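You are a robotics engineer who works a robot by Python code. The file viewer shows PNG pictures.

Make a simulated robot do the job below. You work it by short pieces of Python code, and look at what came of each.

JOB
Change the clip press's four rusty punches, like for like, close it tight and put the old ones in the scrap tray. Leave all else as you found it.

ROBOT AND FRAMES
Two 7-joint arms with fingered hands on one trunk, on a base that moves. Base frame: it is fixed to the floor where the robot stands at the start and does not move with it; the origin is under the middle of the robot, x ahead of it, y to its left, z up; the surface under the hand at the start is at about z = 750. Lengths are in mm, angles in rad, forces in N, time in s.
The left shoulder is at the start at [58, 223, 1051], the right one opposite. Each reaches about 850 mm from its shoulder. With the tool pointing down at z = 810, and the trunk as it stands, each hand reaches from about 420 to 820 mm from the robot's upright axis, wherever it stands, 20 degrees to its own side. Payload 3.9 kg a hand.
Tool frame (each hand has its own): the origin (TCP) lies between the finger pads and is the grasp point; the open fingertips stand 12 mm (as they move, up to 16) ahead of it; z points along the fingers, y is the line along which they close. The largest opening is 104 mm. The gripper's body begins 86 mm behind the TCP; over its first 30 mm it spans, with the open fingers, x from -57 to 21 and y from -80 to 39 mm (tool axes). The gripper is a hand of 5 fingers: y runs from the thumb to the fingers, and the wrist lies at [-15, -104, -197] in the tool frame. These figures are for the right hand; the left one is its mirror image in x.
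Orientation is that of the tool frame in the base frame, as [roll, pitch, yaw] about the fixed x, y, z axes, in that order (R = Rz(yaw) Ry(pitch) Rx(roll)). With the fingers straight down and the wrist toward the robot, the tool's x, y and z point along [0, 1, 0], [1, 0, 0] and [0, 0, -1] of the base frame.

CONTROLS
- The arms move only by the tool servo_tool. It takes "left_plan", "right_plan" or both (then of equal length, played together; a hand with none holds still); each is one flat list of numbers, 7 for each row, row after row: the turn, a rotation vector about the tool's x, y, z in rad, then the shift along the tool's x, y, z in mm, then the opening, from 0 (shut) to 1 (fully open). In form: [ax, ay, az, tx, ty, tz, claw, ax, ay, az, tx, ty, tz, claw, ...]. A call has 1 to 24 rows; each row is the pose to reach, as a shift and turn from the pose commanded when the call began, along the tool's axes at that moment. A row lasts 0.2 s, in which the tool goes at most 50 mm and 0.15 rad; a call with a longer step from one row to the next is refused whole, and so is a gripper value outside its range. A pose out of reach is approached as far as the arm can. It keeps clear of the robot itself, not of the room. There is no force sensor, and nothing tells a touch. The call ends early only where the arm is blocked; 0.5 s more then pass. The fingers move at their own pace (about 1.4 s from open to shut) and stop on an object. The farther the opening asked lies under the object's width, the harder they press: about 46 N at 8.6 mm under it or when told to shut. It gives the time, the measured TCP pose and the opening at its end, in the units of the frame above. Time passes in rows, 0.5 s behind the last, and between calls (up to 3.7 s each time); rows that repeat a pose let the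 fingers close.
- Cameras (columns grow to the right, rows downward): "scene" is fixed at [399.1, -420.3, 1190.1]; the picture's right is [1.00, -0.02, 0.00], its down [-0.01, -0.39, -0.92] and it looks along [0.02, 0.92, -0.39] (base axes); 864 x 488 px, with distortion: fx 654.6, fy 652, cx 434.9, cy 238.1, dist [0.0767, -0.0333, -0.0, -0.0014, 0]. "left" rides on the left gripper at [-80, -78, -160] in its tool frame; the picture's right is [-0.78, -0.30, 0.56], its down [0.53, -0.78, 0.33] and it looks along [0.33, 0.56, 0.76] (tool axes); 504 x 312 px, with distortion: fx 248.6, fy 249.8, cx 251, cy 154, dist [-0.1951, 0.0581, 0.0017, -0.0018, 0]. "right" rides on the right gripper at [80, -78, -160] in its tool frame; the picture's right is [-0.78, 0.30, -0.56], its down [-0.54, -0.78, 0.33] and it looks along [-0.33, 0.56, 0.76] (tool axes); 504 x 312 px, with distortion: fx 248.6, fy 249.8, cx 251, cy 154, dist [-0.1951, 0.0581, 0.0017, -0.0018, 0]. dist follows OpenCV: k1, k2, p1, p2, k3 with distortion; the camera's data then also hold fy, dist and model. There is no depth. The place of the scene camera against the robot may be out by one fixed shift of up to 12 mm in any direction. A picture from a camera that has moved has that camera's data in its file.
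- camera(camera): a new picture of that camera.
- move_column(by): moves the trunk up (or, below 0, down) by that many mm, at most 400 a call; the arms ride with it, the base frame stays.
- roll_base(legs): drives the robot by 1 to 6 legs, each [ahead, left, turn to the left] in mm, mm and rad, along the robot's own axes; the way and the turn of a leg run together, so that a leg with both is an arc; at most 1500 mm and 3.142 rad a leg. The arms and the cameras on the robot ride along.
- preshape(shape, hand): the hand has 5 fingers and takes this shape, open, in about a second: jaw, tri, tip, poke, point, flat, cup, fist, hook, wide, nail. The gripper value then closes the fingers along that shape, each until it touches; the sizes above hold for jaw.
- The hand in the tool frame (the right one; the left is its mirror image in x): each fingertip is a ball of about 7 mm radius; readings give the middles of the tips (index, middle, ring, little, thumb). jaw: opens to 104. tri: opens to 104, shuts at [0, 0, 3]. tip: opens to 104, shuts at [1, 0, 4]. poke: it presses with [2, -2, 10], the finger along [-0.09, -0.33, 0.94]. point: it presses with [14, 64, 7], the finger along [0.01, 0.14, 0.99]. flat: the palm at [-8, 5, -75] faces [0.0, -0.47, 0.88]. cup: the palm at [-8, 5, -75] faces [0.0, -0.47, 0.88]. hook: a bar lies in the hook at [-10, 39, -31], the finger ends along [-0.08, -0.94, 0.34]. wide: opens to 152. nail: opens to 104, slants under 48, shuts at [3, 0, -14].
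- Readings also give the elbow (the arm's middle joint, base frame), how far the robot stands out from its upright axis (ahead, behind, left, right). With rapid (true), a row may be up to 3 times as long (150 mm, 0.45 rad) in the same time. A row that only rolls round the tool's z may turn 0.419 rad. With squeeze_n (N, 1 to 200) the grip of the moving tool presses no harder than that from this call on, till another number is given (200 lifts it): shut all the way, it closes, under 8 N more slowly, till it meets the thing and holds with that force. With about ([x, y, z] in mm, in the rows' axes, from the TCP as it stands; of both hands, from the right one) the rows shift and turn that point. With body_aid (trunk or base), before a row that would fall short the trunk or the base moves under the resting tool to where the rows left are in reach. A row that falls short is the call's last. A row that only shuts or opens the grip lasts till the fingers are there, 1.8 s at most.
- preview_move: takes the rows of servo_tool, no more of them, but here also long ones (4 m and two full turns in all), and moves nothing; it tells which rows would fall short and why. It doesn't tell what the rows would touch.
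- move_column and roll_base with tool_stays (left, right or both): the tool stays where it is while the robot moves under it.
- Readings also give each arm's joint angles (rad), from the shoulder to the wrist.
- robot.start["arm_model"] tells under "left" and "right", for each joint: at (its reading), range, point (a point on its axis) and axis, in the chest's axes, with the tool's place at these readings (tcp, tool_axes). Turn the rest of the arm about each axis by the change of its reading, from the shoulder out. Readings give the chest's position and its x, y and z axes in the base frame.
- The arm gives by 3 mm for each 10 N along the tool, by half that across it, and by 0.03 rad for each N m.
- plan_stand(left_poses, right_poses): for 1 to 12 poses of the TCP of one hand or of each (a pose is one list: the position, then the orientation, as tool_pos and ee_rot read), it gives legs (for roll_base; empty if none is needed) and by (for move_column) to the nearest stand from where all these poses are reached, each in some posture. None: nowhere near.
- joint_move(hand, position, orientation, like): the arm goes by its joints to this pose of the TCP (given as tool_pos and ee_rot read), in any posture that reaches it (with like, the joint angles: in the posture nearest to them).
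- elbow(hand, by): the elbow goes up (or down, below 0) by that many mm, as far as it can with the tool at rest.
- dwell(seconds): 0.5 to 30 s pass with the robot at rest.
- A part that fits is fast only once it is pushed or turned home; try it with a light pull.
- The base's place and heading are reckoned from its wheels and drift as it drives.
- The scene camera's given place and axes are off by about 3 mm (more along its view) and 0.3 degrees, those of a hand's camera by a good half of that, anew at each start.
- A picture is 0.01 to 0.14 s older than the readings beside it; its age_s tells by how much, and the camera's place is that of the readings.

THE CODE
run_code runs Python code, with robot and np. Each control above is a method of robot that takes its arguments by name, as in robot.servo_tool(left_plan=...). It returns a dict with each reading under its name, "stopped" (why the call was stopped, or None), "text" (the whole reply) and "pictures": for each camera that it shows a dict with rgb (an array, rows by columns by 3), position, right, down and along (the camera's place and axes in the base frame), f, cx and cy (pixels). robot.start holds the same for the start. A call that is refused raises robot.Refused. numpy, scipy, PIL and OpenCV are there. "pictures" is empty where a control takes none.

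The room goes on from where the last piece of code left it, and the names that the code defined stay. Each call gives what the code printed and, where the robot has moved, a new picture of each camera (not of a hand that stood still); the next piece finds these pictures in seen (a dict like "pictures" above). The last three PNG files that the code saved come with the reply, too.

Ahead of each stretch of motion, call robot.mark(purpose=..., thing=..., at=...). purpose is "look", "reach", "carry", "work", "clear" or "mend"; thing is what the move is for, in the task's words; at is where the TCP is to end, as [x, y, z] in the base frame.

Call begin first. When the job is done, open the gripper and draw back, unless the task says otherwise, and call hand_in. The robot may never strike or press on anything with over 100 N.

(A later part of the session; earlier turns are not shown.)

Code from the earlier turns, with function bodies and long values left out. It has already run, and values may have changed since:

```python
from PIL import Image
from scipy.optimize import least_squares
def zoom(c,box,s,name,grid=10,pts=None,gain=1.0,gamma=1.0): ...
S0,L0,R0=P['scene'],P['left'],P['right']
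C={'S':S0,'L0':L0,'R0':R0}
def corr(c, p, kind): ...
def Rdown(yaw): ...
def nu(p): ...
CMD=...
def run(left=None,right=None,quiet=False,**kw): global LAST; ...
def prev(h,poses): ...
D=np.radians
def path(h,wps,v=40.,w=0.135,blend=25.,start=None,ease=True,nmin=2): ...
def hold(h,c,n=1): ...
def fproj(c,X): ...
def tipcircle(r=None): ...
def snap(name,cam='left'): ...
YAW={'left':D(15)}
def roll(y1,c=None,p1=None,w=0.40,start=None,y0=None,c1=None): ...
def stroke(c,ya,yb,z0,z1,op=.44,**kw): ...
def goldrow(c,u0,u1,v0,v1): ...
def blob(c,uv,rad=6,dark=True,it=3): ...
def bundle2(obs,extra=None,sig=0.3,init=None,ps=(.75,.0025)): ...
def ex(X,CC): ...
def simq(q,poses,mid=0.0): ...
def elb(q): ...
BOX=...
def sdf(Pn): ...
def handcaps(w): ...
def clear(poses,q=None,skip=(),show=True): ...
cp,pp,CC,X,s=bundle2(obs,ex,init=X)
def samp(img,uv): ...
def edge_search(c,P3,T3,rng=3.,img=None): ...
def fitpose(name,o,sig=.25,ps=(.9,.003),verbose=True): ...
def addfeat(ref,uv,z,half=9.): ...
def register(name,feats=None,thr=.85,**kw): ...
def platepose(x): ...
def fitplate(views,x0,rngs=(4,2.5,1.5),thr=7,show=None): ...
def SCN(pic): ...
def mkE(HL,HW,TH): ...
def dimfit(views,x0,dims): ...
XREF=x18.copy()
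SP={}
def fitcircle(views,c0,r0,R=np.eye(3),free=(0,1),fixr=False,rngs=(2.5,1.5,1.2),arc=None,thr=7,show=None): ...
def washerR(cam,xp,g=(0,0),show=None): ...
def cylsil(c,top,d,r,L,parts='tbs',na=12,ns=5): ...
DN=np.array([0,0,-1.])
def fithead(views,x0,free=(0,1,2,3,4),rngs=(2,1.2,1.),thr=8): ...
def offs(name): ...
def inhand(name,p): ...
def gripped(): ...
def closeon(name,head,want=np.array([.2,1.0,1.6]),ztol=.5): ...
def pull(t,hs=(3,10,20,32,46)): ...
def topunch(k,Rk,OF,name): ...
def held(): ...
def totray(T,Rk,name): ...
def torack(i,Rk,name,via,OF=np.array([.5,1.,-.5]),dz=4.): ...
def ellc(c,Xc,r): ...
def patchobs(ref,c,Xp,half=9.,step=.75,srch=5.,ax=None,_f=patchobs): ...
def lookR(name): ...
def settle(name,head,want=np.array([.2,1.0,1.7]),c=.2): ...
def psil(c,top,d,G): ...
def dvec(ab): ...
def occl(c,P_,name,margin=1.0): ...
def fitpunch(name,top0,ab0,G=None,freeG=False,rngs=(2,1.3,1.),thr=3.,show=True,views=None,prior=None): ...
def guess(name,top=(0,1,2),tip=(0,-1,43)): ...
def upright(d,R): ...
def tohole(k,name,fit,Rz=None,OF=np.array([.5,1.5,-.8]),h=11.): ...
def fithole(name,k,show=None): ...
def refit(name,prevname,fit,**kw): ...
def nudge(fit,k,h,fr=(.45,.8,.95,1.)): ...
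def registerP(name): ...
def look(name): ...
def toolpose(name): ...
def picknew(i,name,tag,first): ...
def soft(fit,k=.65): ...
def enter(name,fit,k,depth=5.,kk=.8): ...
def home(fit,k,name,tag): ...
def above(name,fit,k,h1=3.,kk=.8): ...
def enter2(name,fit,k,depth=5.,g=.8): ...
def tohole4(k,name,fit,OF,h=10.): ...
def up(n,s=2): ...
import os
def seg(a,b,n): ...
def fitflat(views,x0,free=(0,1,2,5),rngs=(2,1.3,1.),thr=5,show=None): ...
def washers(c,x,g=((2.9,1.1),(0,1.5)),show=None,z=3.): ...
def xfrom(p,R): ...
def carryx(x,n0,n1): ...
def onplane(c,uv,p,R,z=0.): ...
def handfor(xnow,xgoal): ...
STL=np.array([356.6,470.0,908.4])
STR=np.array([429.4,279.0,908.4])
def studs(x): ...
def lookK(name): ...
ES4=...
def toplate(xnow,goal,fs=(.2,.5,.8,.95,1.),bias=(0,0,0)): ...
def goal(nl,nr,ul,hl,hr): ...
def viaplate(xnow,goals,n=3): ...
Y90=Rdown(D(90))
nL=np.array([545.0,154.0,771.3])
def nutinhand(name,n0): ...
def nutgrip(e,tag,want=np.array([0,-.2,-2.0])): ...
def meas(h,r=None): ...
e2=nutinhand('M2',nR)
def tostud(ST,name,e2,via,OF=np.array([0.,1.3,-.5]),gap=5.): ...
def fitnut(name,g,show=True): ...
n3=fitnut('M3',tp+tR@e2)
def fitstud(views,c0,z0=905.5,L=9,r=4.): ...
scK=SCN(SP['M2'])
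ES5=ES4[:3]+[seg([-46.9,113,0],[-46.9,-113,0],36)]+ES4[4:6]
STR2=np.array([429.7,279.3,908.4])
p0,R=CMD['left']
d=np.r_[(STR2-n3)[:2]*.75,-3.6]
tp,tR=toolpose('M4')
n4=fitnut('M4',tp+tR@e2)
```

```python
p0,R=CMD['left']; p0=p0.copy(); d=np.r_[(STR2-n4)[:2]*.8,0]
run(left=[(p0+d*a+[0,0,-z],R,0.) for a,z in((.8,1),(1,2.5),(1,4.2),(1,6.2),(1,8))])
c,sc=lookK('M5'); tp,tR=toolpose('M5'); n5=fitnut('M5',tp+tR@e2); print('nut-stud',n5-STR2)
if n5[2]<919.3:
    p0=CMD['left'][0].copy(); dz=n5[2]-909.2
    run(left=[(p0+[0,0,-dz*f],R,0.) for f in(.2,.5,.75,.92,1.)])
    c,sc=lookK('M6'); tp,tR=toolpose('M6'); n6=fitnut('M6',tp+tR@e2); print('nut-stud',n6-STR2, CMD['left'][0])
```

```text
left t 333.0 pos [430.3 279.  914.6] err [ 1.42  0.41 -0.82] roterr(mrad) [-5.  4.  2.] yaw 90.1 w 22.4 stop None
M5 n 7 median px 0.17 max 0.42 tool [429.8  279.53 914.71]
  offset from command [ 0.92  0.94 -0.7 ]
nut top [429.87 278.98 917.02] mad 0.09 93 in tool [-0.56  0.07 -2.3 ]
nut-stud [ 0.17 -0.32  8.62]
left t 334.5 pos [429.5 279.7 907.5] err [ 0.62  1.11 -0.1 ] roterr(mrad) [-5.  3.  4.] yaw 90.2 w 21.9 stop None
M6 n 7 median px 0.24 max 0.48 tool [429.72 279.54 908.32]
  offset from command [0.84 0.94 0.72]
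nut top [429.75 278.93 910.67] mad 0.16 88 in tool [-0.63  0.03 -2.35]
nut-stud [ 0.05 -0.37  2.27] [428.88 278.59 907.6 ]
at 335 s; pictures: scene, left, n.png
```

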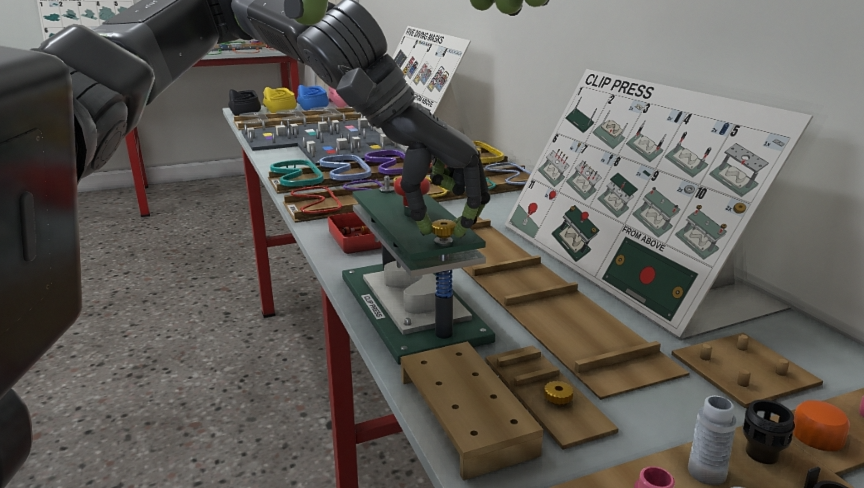

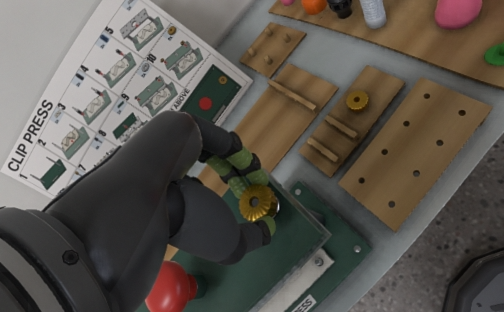

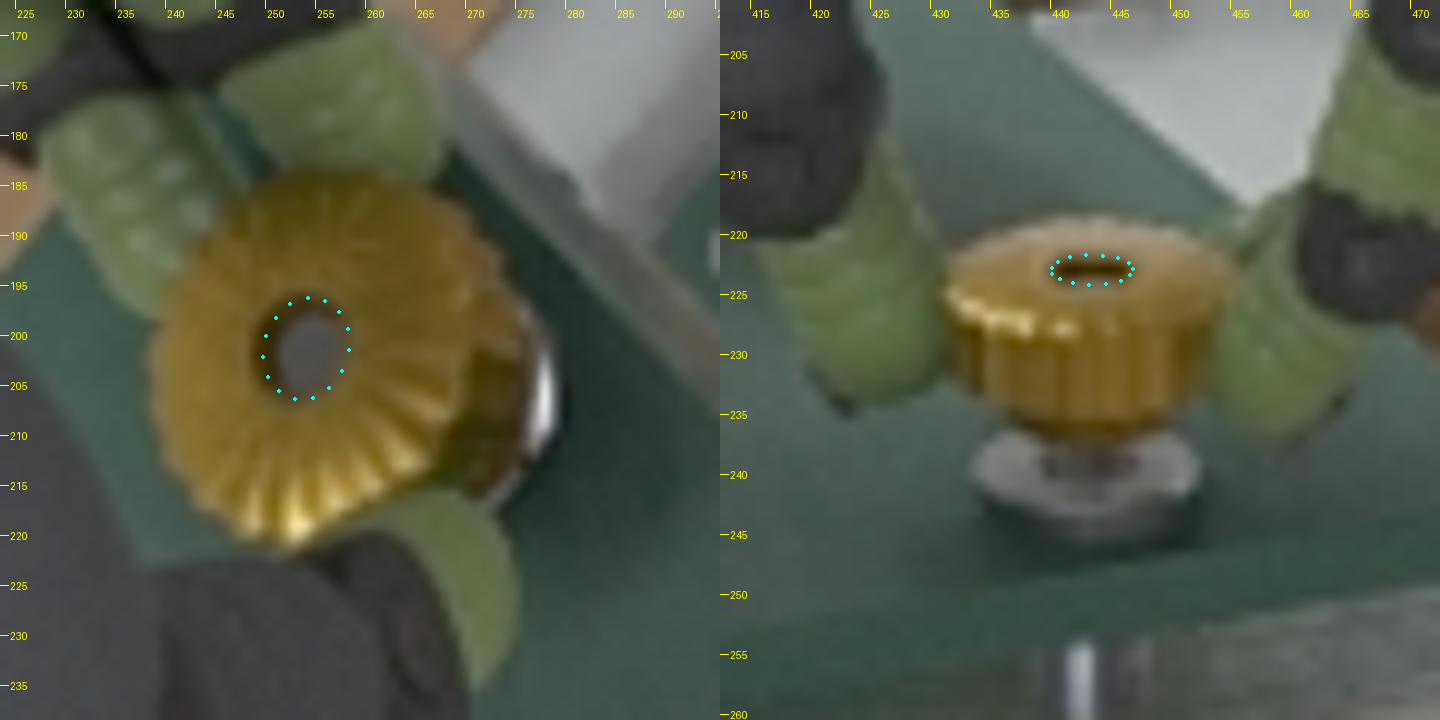

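```python
cR2=np.array([428.85,278.7]); YAW['left']=D(90)
def nutz(ST,z0,pic=None):
    sc=SCN(robot.camera(camera='scene')['pictures']['scene'] if pic is None else pic)
    u=fproj(sc,np.r_[ST[:2],z0])[0].astype(int); return sc,u
run(left=roll(D(-25),0.,p1=np.r_[cR2,907.0]))
r=stroke(cR2,192,-25,908.5,907.2,squeeze_n=20)
SP['M7']=robot.camera(camera='scene')['pictures']['scene']; snap('M7')
S0p=S0 if 'rgb' in S0 else S0['scene']
ims=[]
for pic in (S0p,SP['M6'],SP['M7']):
    zoom(SCN(pic),(420,205,468,253),12,'_t.png',gamma=.7,grid=5); ims.append(Image.open('_t.png').copy())
os.remove('_t.png'); W=Image.new('RGB',(576*3,576)); [W.paste(im,(576*i,0)) for i,im in enumerate(ims)]; W.save('n.png')
zoom(C['M7'],(225,170,295,240),9,'b.png',gamma=.7)
```

```text
left t 336.5 pos [429.4 279.5 907.1] err [0.55 0.8  0.1 ] roterr(mrad) [-6. -4.  3.] yaw -24.8 w 20.4 stop None
left t 344.6 pos [428.6 279.6 907.6] err [-0.25  0.9   0.4 ] roterr(mrad) [-4. -8. -2.] yaw -25.1 w 17.8 stop None
[[-11.4, 14.6, 4.1], [9.8, 17.0, 3.3], [24.7, -4.5, -65.2], [37.6, -6.0, -70.9], [-0.9, -19.1, 3.0]] (array([ 0.99, -0.02]), np.float64(19.16864768201181), array([429.54, 279.19, 904.14]))
at 345 s; pictures: scene, left, n.png, b.png
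```

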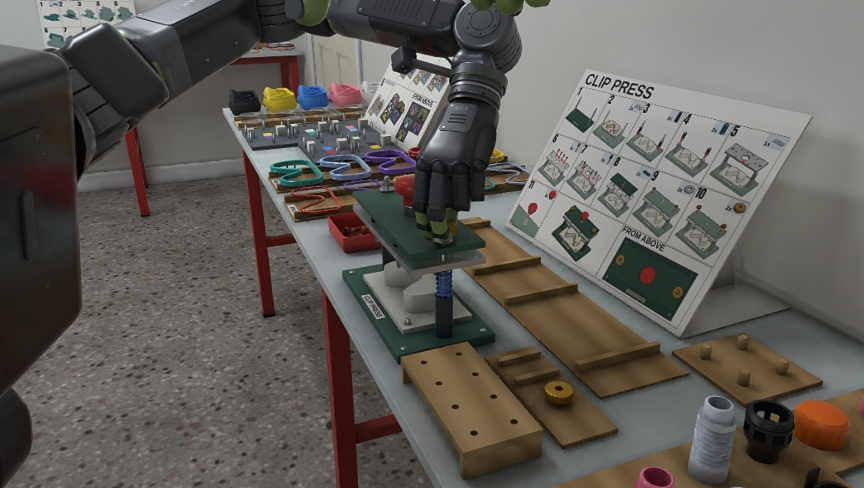

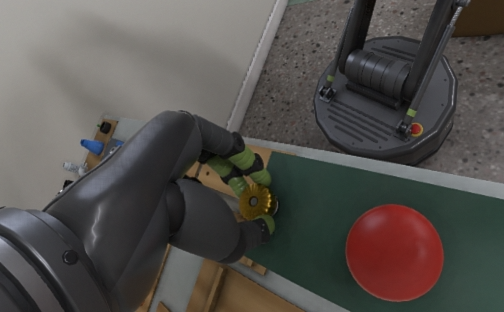

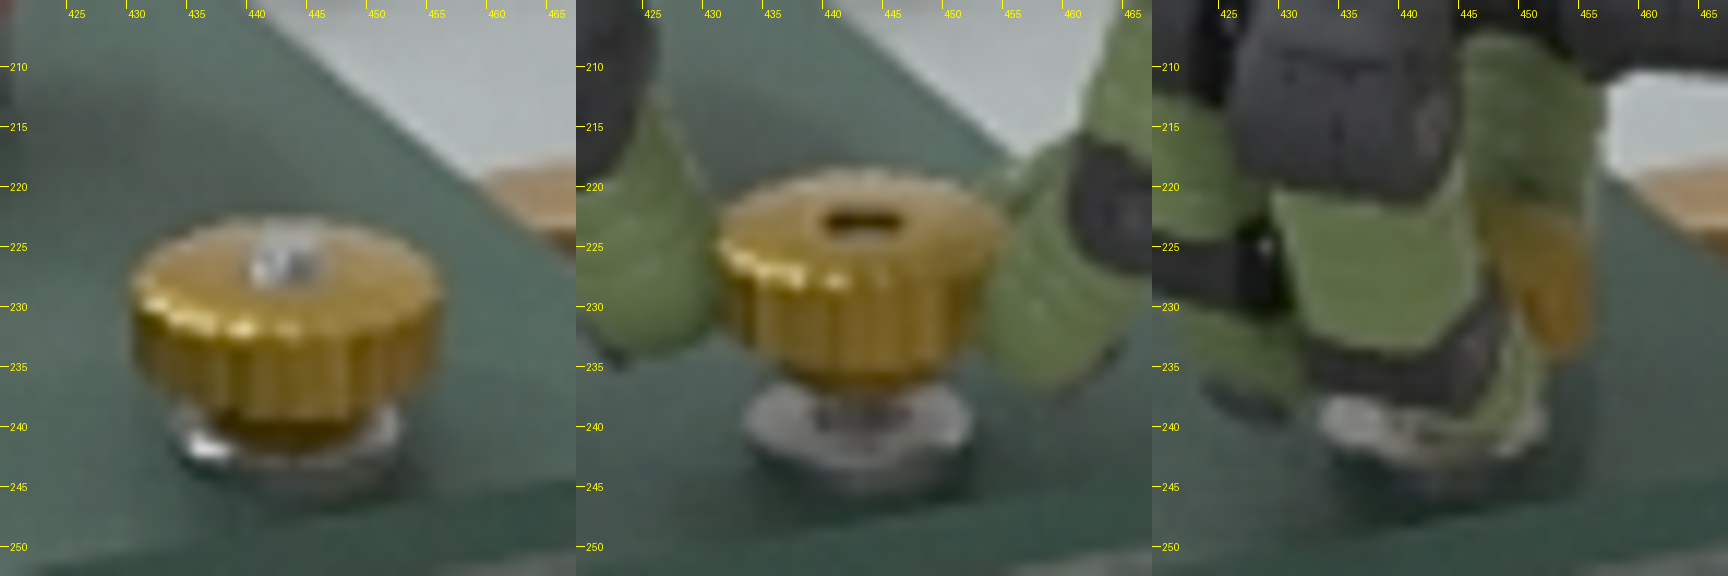

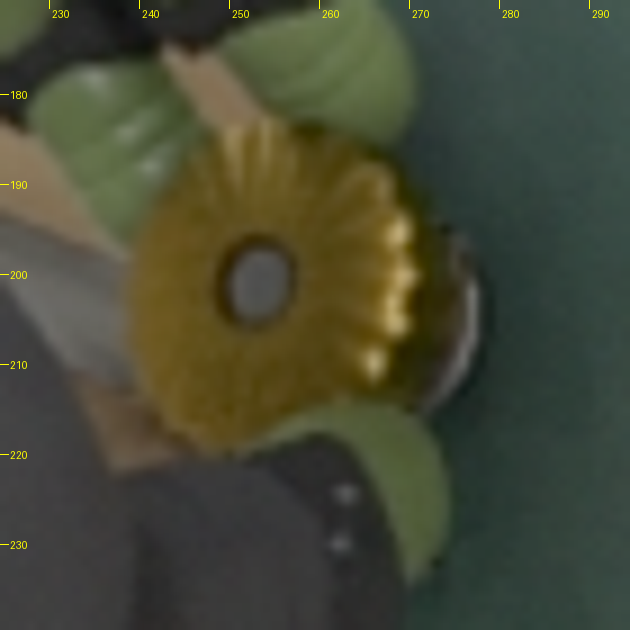

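```python
z=907.6
for i in range(4):
    r=stroke(cR2,192,-25,z,z-.95,squeeze_n=20); z-=.75
    snap('M8_%d'%i); SP['M8_%d'%i]=robot.camera(camera='scene')['pictures']['scene']
def panel(names,box,hbox=(235,180,285,230),ref=None):
    ims=[]
    for n in names:
        zoom(C[n],hbox,7,'_t.png',gamma=.7,grid=10); a=Image.open('_t.png').copy()
        zoom(SCN(SP[n]),box,7,'_t.png',gamma=.7,grid=10); ims.append((a,Image.open('_t.png').copy()))
    os.remove('_t.png'); W=Image.new('RGB',(350*len(ims),700))
    for i,(a,b) in enumerate(ims): W.paste(a,(350*i,0)); W.paste(b,(350*i,350))
    W.save('n.png')
panel(['M7']+['M8_%d'%i for i in range(4)],(420,205,470,255))
```

```text
left t 352.6 pos [431.1 278.6 905.6] err [ 2.25 -0.1  -1.05] roterr(mrad) [-8.  3. -4.] yaw -25.2 w 19.4 stop None
[[-8.8, 18.3, 4.0], [8.5, 17.5, 4.1], [25.8, -5.6, -65.9], [36.5, -5.4, -70.8], [0.1, -18.2, 3.2]] (array([-0.94,  0.88]), np.float64(19.110377060422262), array([429.87, 278.17, 901.84]))
left t 360.7 pos [430.3 279.4 905.2] err [ 1.45  0.7  -0.7 ] roterr(mrad) [-11.  -6.  -5.] yaw -25.3 w 19.2 stop None
[[-9.4, 16.9, 3.4], [8.5, 17.5, 4.1], [26.3, -4.4, -65.5], [36.5, -5.0, -70.5], [0.2, -19.4, 3.0]] (array([ 0.13, -0.  ]), np.float64(19.400132229709225), array([430.43, 279.31, 901.7 ]))
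left t 368.7 pos [431.  278.8 904.7] err [ 2.15  0.1  -0.45] roterr(mrad) [-10. -10.   3.] yaw -24.8 w 17.4 stop None
[[-8.3, 17.0, 5.2], [8.7, 16.6, 4.1], [24.6, -3.5, -65.2], [37.0, -6.0, -70.4], [0.5, -18.8, 2.4]] (array([-0.2 ,  0.01]), np.float64(18.823552201054067), array([430.86, 278.83, 900.8 ]))
left t 376.6 pos [429.5 279.4 904.4] err [0.65 0.7  0.  ] roterr(mrad) [-5. -7. -2.] yaw -25.1 w 18.9 stop None
[[-10.4, 16.0, 4.0], [7.9, 16.9, 3.6], [24.6, -3.5, -65.2], [36.6, -5.0, -71.5], [0.5, -18.8, 2.4]] (array([-0.44,  0.01]), np.float64(18.835669277269584), array([429.12, 279.56, 901.06]))
at 377 s; pictures: scene, n.png
```

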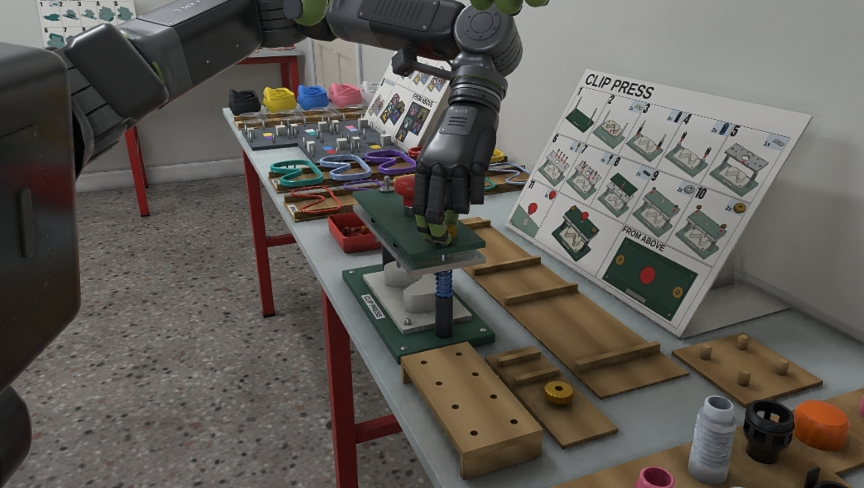

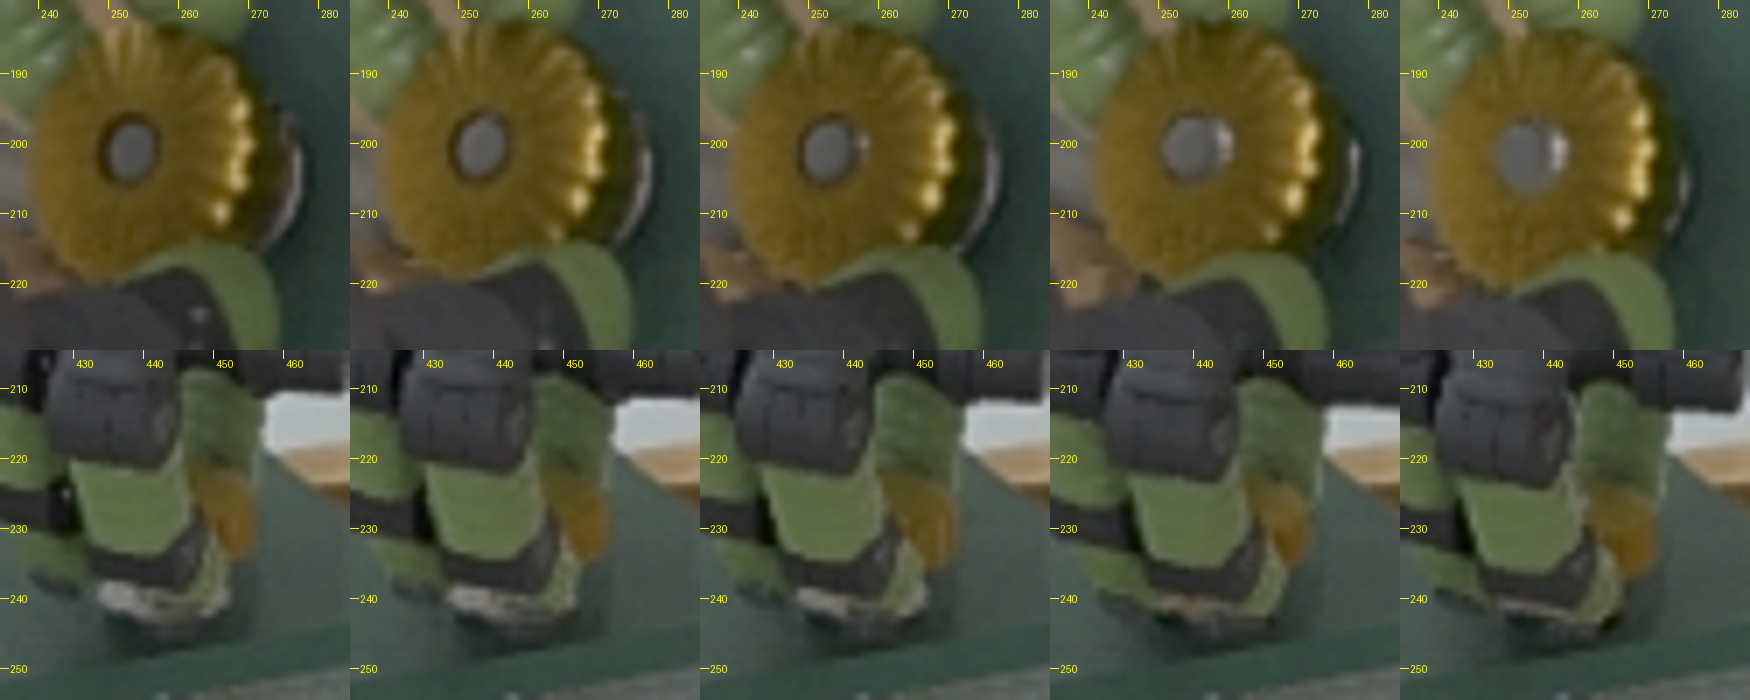

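```python
print(z)
r=stroke(cR2,192,-25,904.7,903.9,squeeze_n=25); snap('M9'); SP['M9']=robot.camera(camera='scene')['pictures']['scene']
def nutshift(pic,ref,box):
    """vertical shift (px) of the nut's front against a reference picture"""
    u0,u1,v0,v1=box
    def prof(p):
        a=p['rgb'].astype(float); g=(a[...,0]-a[...,2])/(a.sum(2)+20); return g[:,u0:u1].mean(1)
    a,b=prof(pic),prof(ref); v=np.arange(v0,v1,.25); ss=np.arange(-7,3,.02)
    from scipy.interpolate import CubicSpline as CS
    fa,fb=CS(np.arange(len(a)),a),CS(np.arange(len(b)),b)
    cc=[np.corrcoef(fa(v+s),fb(v))[0,1] for s in ss]; i=int(np.argmax(cc)); return round(ss[i],2),round(cc[i],3)
print('M6',nutshift(SP['M6'],S0p,(434,439,219,238)),nutshift(SP['M6'],S0p,(447,451,219,238)))
r=stroke(cR2,192,90,904.0,903.6,squeeze_n=25); snap('M10'); SP['M10']=robot.camera(camera='scene')['pictures']['scene']
print('M10',nutshift(SP['M10'],S0p,(434,439,219,238)),nutshift(SP['M10'],S0p,(447,451,219,238)))
SP['S0']=S0p; C['S0']=C['M8_3']
panel(['M8_3','M9','M10','S0'],(420,205,470,255))
```

```text
904.6
left t 384.9 pos [429.6 279.1 903.1] err [ 0.75  0.4  -0.8 ] roterr(mrad) [-4. -3.  1.] yaw -24.9 w 19.4 stop None
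[[-8.5, 17.3, 4.3], [9.2, 17.3, 4.2], [24.6, -3.5, -65.2], [36.6, -5.0, -71.5], [1.0, -17.7, 2.0]] (array([0.35, 0.91]), np.float64(18.624203366061277), array([429.54, 278.11, 899.6 ]))
M6 (np.float64(-4.02), np.float64(0.997)) (np.float64(-4.42), np.float64(0.992))
left t 391.4 pos [429.5 278.6 903.6] err [ 0.65 -0.1   0.  ] roterr(mrad) [-1. -1. -1.] yaw 90.0 w 18.3 stop None
[[-8.5, 17.3, 4.3], [7.9, 15.7, 2.7], [25.6, -5.8, -64.4], [37.6, -5.3, -69.2], [-1.8, -19.2, 3.5]] (array([-1.95, -0.36]), np.float64(18.838865500311712), array([429.14, 276.65, 900.1 ]))
M10 (np.float64(0.16), np.float64(0.997)) (np.float64(-0.1), np.float64(0.996))
at 392 s; pictures: scene, left, n.png
```

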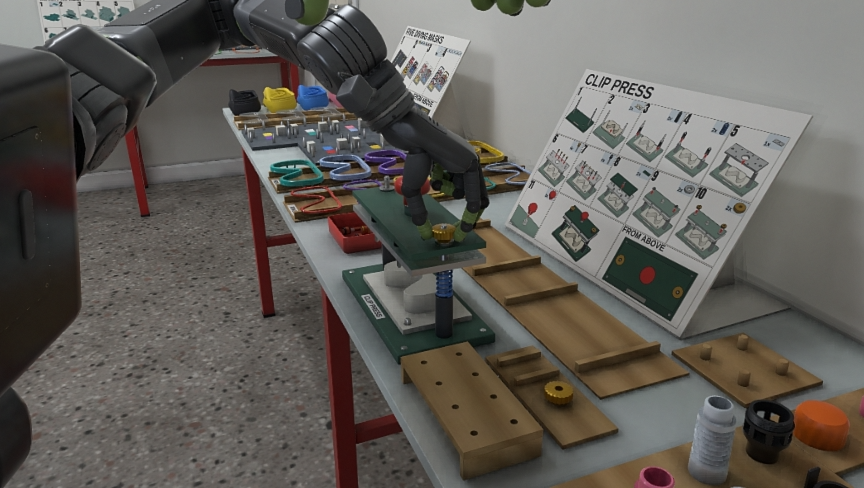

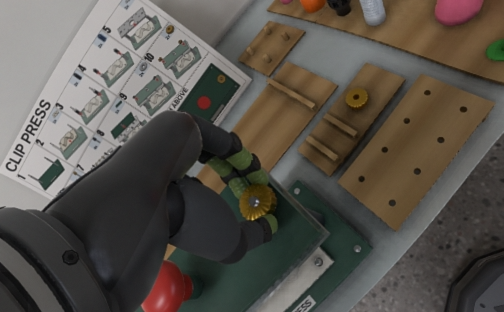

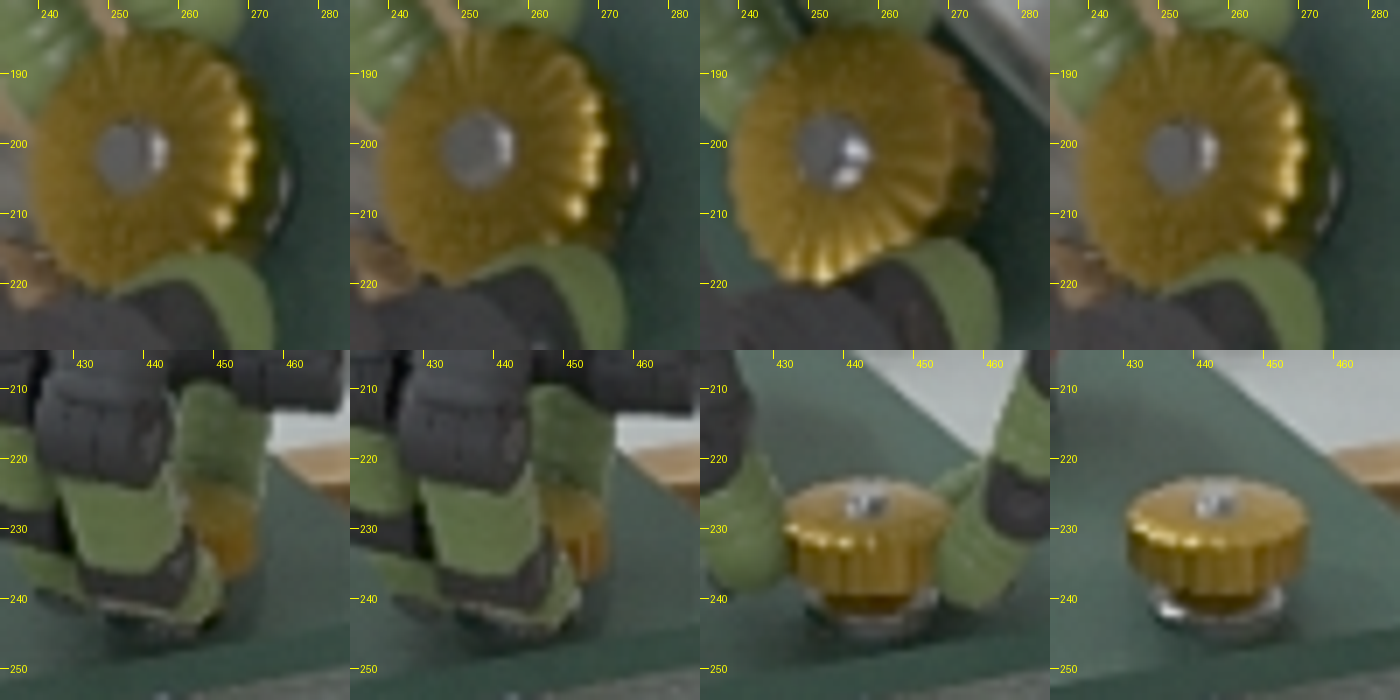

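```python
def turnto(y1,n=3,dz=0.,**kw):
    p0=CMD['left'][0].copy(); y0=YAW['left']; YAW['left']=D(y1)
    r=run(left=[(p0+[0,0,dz*f],Rdown(y0+(D(y1)-y0)*f),0.) for f in np.linspace(0,1,n+1)[1:]],**kw); print(np.array(r['left_fingertips'])[[0,1,4]].tolist()); return r
def both(n): snap(n); SP[n]=robot.camera(camera='scene')['pictures']['scene']
def knurl(names,ref,box,rows):
    import matplotlib; matplotlib.use('Agg'); import matplotlib.pyplot as plt
    fig,ax=plt.subplots(figsize=(12,5))
    for n in names: ax.plot(np.arange(*box),SP[n]['rgb'][rows[0]:rows[1],box[0]:box[1],0].astype(float).mean(0),'.-',label=n)
    ax.legend(); ax.grid(); fig.savefig('k.png',dpi=80); plt.close(fig)
turnto(67.5,squeeze_n=35); both('M11')
turnto(45.); both('M12')
panel(['M10','M11','M12','S0'],(420,205,470,255))
for n in ['M10','M11','M12']: print(n,nutshift(SP[n],S0p,(434,439,219,238)))
try: knurl(['M10','M11','M12','S0'],None,(431,452),(234,238))
except Exception as ex: print(ex)
```

```text
left t 392.5 pos [428.1 277.6 903.1] err [-0.75 -1.1  -0.5 ] roterr(mrad) [-7. -6.  6.] yaw 67.8 w 17.1 stop None
[[-7.4, 16.7, 4.4], [13.9, 14.8, 3.0], [-3.0, -17.4, 2.0]]
left t 393.6 pos [427.4 278.2 903.4] err [-1.45 -0.5  -0.2 ] roterr(mrad) [-8.  0. -0.] yaw 45.0 w 16.0 stop None
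[[-9.7, 15.1, 3.5], [12.2, 16.1, 4.2], [2.8, -18.5, 2.3]]
M10 (np.float64(0.16), np.float64(0.997))
M11 (np.float64(0.3), np.float64(0.986))
M12 (np.float64(0.26), np.float64(0.971))
No module named 'matplotlib'
at 394 s; pictures: scene, left, n.png
```

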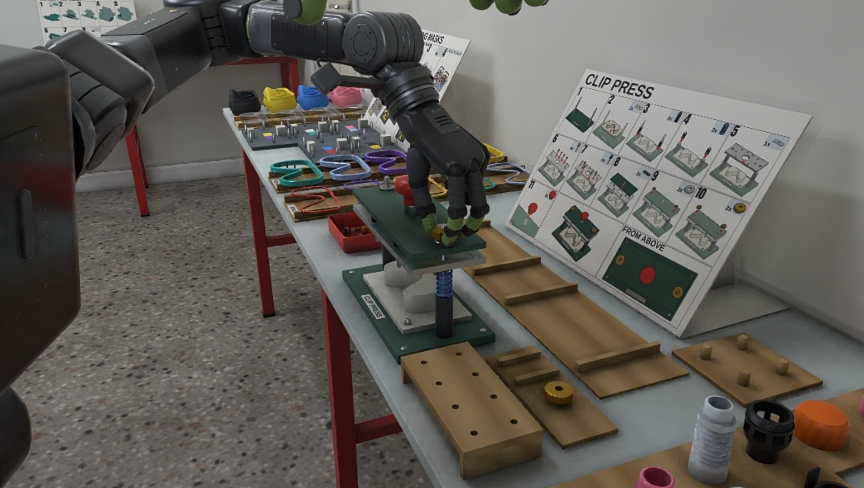

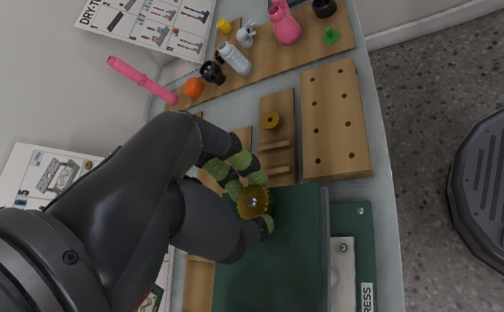

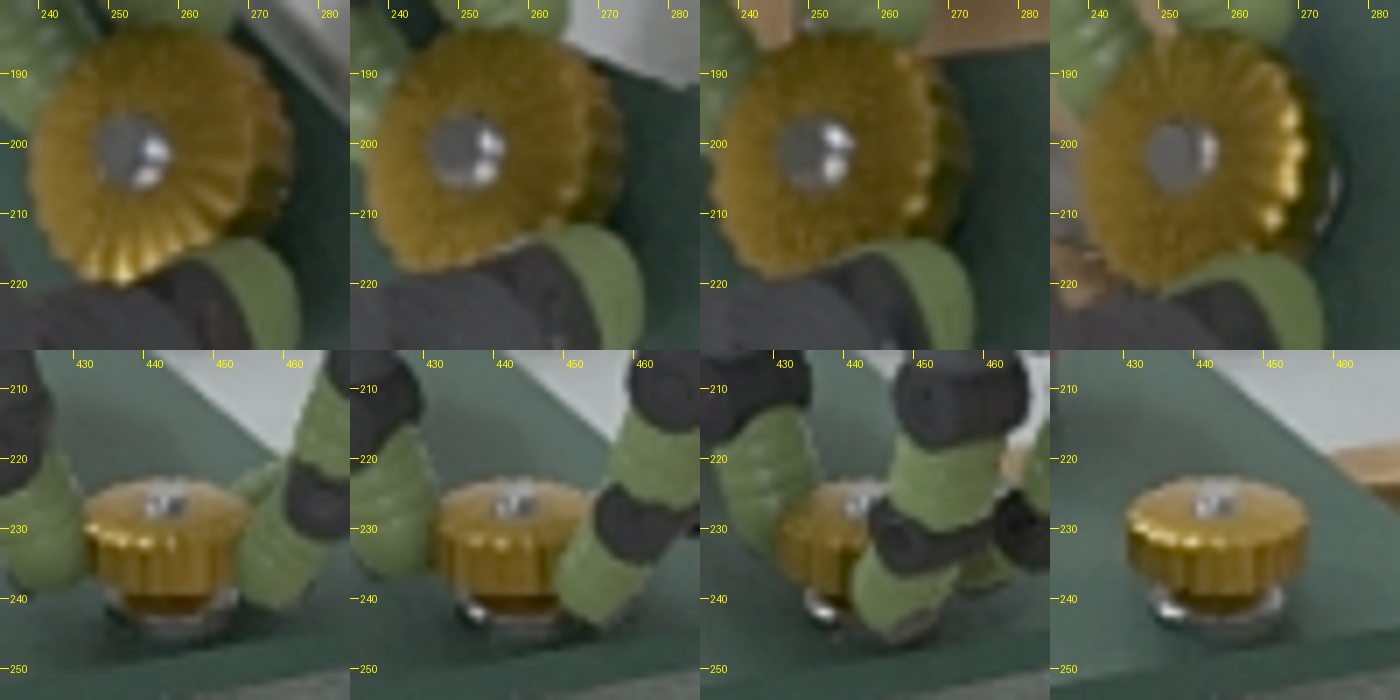

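```python
def knurl(names,box,s=18):
    ims=[]
    for n in names:
        a=SP[n]['rgb'][box[1]:box[3],box[0]:box[2],0].astype(float); m=a.mean(0); 
        from scipy.ndimage import gaussian_filter1d as gf
        d=m-gf(m,2.); print(n,np.round(d).astype(int).tolist())
        zoom(SCN(SP[n]),(box[0]-2,box[1]-12,box[2]+2,box[3]+8),s,'_t.png',gamma=.7,grid=5); ims.append(Image.open('_t.png').copy())
    os.remove('_t.png'); w,h=ims[0].size; W=Image.new('RGB',(w*2,h*((len(ims)+1)//2))); [W.paste(im,(w*(i%2),h*(i//2))) for i,im in enumerate(ims)]; W.save('k.png')
knurl(['M10','M11','M12','S0'],(431,234,452,238),24)
```

```text
M10 [-3, -5, -9, 6, 5, -1, 0, 6, 3, -9, 0, 5, -2, 0, 1, -1, 4, 10, 1, -9, -2]
M11 [-10, -4, 3, -7, 10, 6, -2, 1, 2, 1, -3, 1, 3, 4, 9, 1, -17, -8, -4, 5, 9]
M12 [-8, 0, 3, 2, -3, 8, 5, 5, 0, -19, -16, 6, 18, 17, 6, -6, -8, -6, -3, -1, 1]
S0 [-2, -4, 2, 0, 1, -3, 2, 7, -7, -7, 4, 5, -2, 0, 1, -1, 6, 11, -8, -6, 2]
at 394 s; pictures: k.png
```

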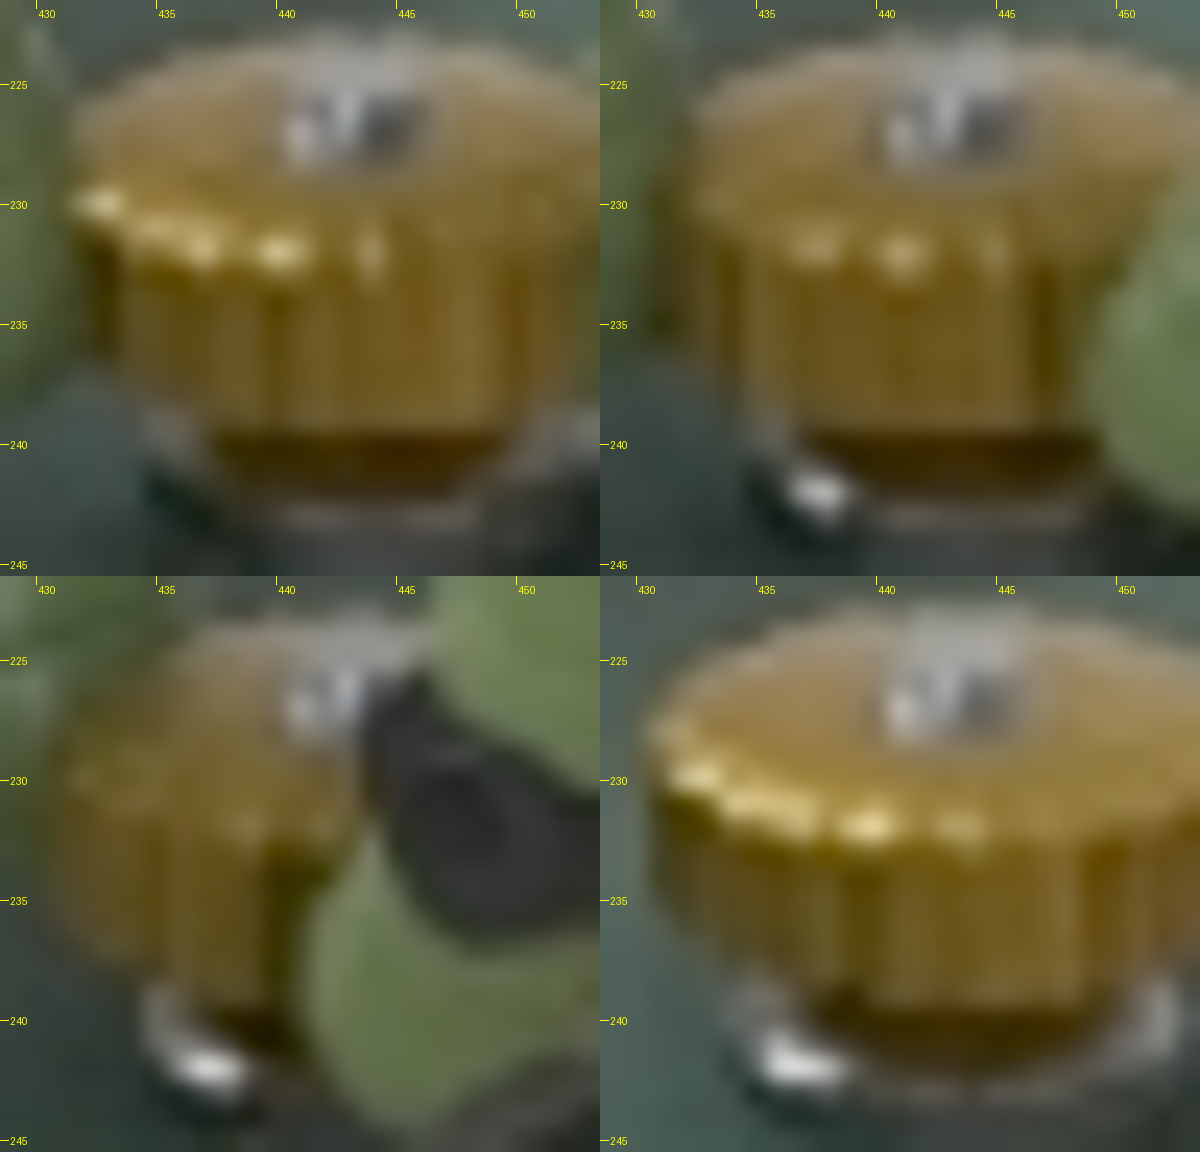

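```python
from scipy.ndimage import map_coordinates, gaussian_filter1d as gf
def unroll(name,ST,ztop,rs=np.arange(8,18.1,.25),n=720,cen=None):
    c=corr(C[name],cp['left'],0)
    # centre from the stud tip / bore: take the tool-frame fit of the outer rim
    x_,m,k=fitcircle([c],np.r_[ST[:2],ztop-1.6],14.6,fixr=True,rngs=(3.5,2,1.5),thr=5,arc=-.2) if cen is None else (np.r_[cen,0],0,0)
    th=np.linspace(0,2*np.pi,n,endpoint=False); P_=x_[:3]+rs[:,None,None]*np.stack([np.cos(th),np.sin(th),0*th],-1)[None]
    uv=fproj(c,P_.reshape(-1,3)); im=np.stack([map_coordinates(C[name]['rgb'][...,k].astype(float),[uv[:,1],uv[:,0]],order=3) for k in range(3)],-1).reshape(len(rs),n,3)
    return im,x_[:3]
ims=[]
for n,z in (('M6',910.6),('M9',905.7),('M10',905.4),('M11',905.3),('M12',905.3)):
    im,cen=unroll(n,STR2,z); print(n,cen); ims.append(np.repeat(np.repeat((np.clip(im/255,0,1)**.6*255).astype(np.uint8),4,0),2,1))
Image.fromarray(np.vstack(ims)).save('u.png')
```

```text
M6 [430.77 280.96 909.  ]
M9 [430.2  277.94 904.1 ]
M10 [431.05 280.84 903.8 ]
M11 [430.54 278.44 903.7 ]
M12 [429.88 278.17 903.7 ]
at 394 s; pictures: u.png
```

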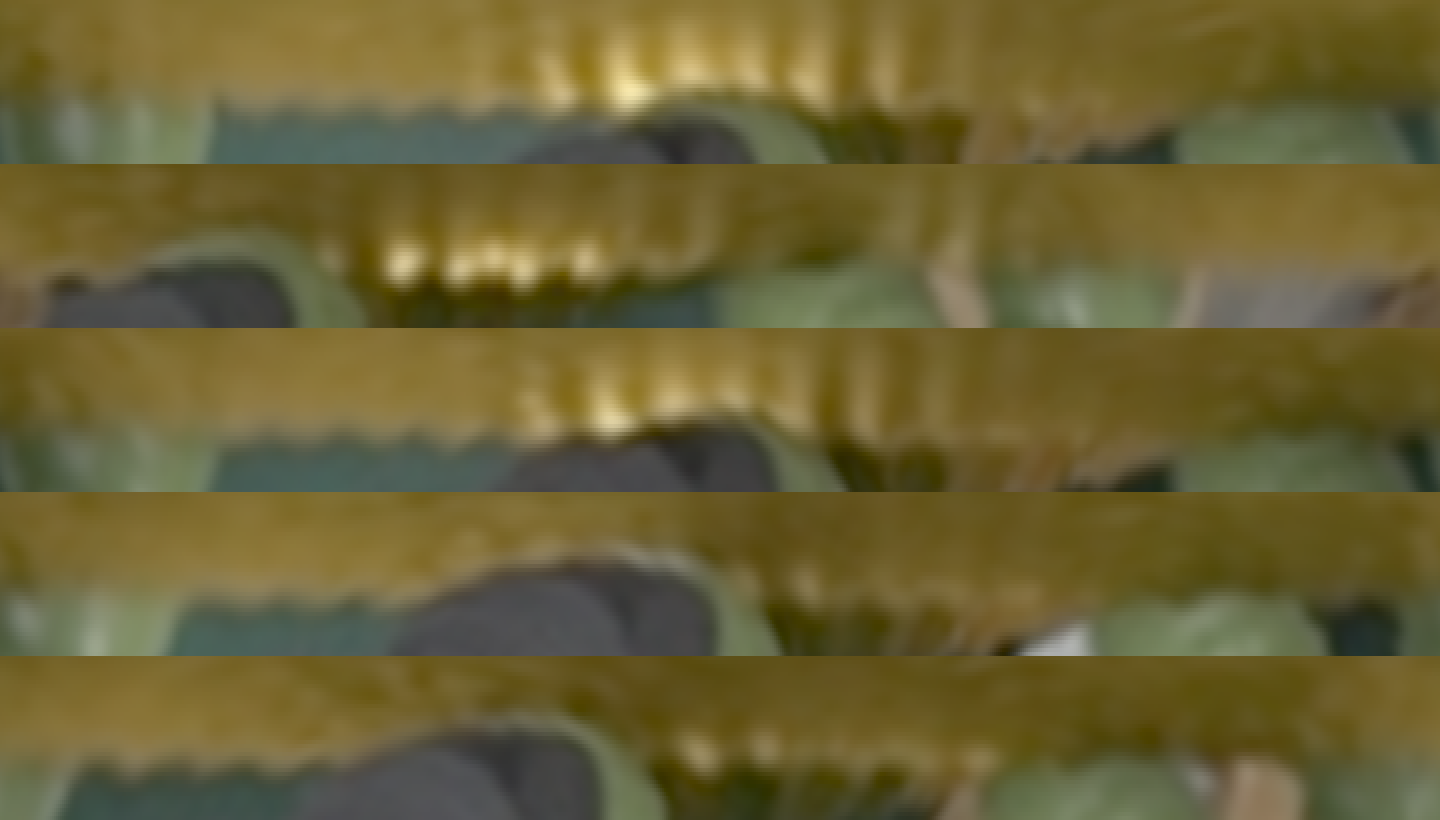

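```python
def showun(names,ST,z):
    ims=[]
    for n in names:
        im,cen=unroll(n,ST,z); ims.append(np.repeat(np.repeat((np.clip(im/255,0,1)**.6*255).astype(np.uint8),4,0),2,1))
    Image.fromarray(np.vstack(ims)).save('u.png')
turnto(18.); both('M13')
turnto(-9.); both('M14')
showun(['M11','M12','M13','M14'],STR2,905.2)
panel(['M11','M12','M13','M14'],(420,205,470,255))
```

```text
left t 394.8 pos [425.1 279.7 901.6] err [-3.75  1.   -2.  ] roterr(mrad) [-11.   4.  -2.] yaw 17.9 w 14.7 stop None
[[-9.8, 12.6, 2.4], [3.5, 17.9, 3.9], [10.7, -17.0, 0.7]]
left t 395.8 pos [429.2 279.8 903.6] err [0.35 1.1  0.  ] roterr(mrad) [-5. -3. -1.] yaw -9.1 w 15.1 stop None
[[-11.6, 14.5, 3.6], [11.1, 15.0, 3.7], [0.5, -17.9, 3.1]]
at 396 s; pictures: scene, left, u.png, n.png
```

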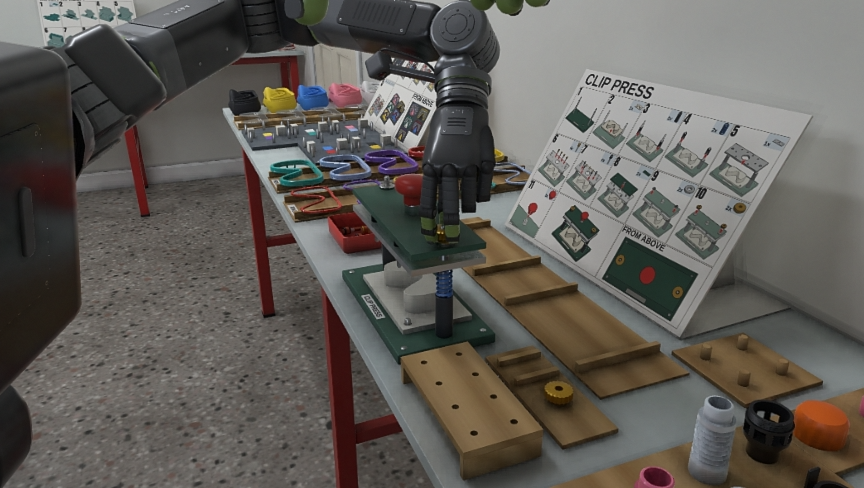

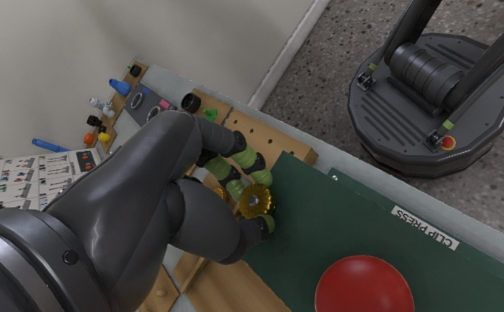

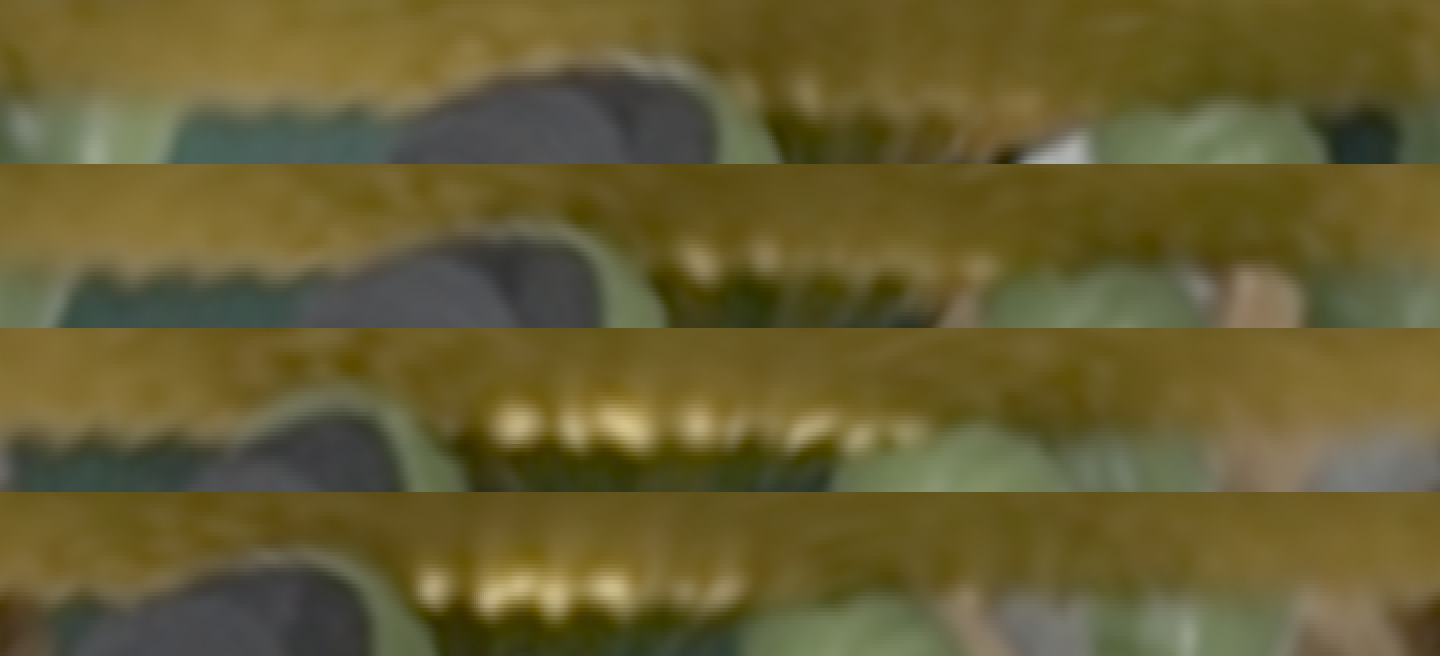

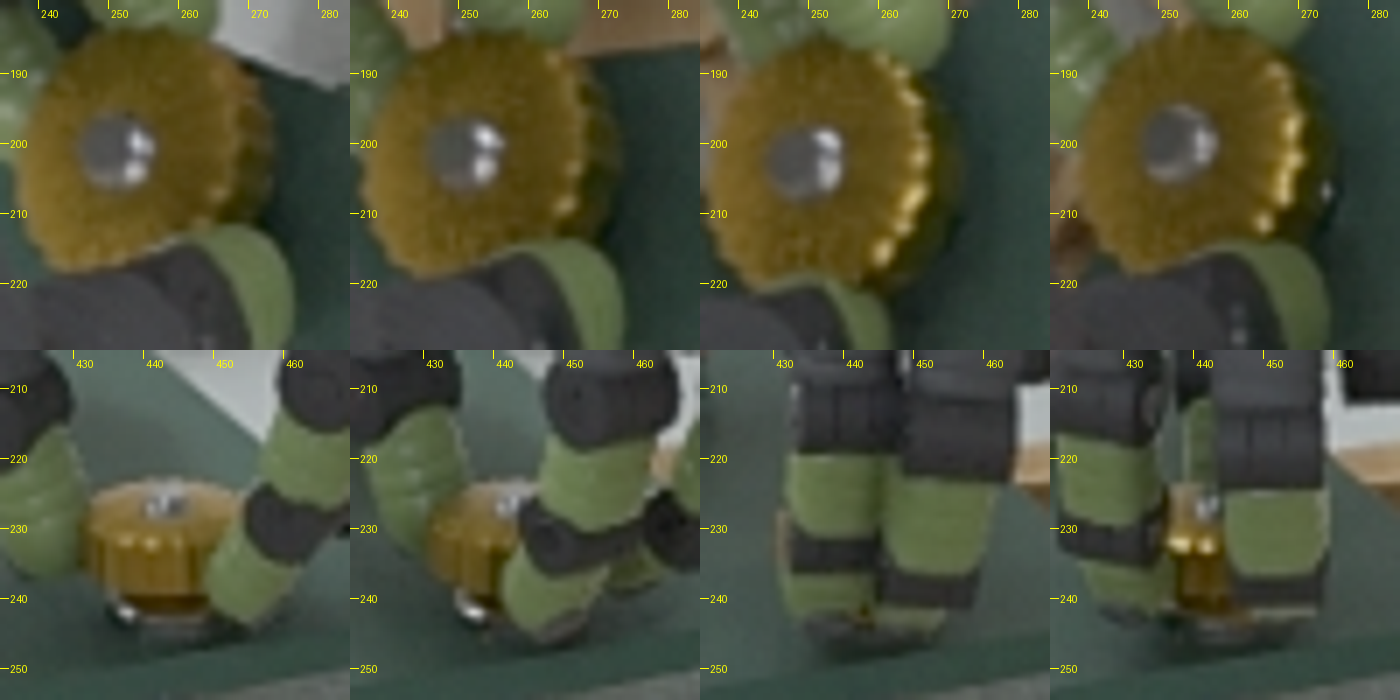

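```python
p0,R=CMD['left']; p0=p0.copy()
run(left=[(p0+[0,0,1.5],R,0.),(p0+[0,0,3.],R,0.)]); both('M15')
print('pulled: scene rows',nutshift(SP['M15'],SP['M14'],(437,442,221,241)))
BOX['studR']=((486,90,860),(517,121,908.5))
t=nL+[-.6,-1.0,-2.0]+[0,0,3.]
robot.mark(purpose='clear',thing='right thumb nut',at=(p0+[0,0,45]).round(1).tolist())
run(left=hold('left',.44))
p0=CMD['left'][0].copy()
ps=path('left',[(p0+[0,0,38],None,.44),(t+[-28,25,160],Rdown(D(62)),.44),(t+[0,0,50],Y90,.44),(t,Y90,.44)],blend=30,v=38); ps+=[ps[-1]]
print([nu(p).round(0).tolist() for p,_,_ in ps]); clear(ps); clear(ps[3:]); print(prev('left',ps))
```

```text
left t 396.7 pos [429.6 279.7 904. ] err [ 0.75  1.   -2.6 ] roterr(mrad) [-6.  1. -4.] yaw -9.2 w 16.2 stop None
pulled: scene rows (np.float64(-7.0), np.float64(0.503))
left t 398.5 pos [428.6 280.8 906.3] err [-0.25  2.1  -0.3 ] roterr(mrad) [-5. -1.  1.] yaw -8.9 w 46.9 stop None
[[501.0, 105.0, 925.0], [504.0, 96.0, 943.0], [508.0, 84.0, 943.0], [513.0, 71.0, 941.0], [518.0, 58.0, 940.0], [522.0, 45.0, 939.0], [527.0, 31.0, 937.0], [532.0, 18.0, 936.0], [537.0, 5.0, 935.0], [541.0, -7.0, 931.0], [545.0, -17.0, 924.0], [551.0, -30.0, 900.0], [555.0, -39.0, 871.0], [560.0, -48.0, 841.0], [563.0, -54.0, 809.0], [563.0, -54.0, 783.0], [563.0, -54.0, 772.0], [563.0, -54.0, 772.0]]
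rows 18 q_end [-1.06  2.54  0.86  1.92  0.89 -0.9   1.66] elbow [ 323.  397. 1130.] max ik err 7.4 [(('thumb', 'rack'), 5, 16), (('index', 'studR'), 18, 0), (('thumb2', 'rack'), 22, 16), (('thumb', 'studR'), 24, 0), (('thumb', 'knob'), 32, 0)]
rows 15 q_end [-1.06  2.54  0.86  1.92  0.89 -0.9   1.66] elbow [ 323.  397. 1130.] max ik err 7.4 [(('thumb', 'rack'), 5, 13), (('thumb2', 'rack'), 22, 13), (('thumb', 'studR'), 33, 2), (('thumb', 'plates'), 54, 2), (('index', 'studR'), 55, 0)]
every row is in reach
left fingertips at the last pose, as now bent (base frame): [[575.0, 145.0, 768.0], [575.0, 162.0, 768.0], [539.0, 180.0, 828.0], [538.0, 192.0, 835.0], [514.0, 154.0, 769.0]]
at 398 s; pictures: scene, left
```

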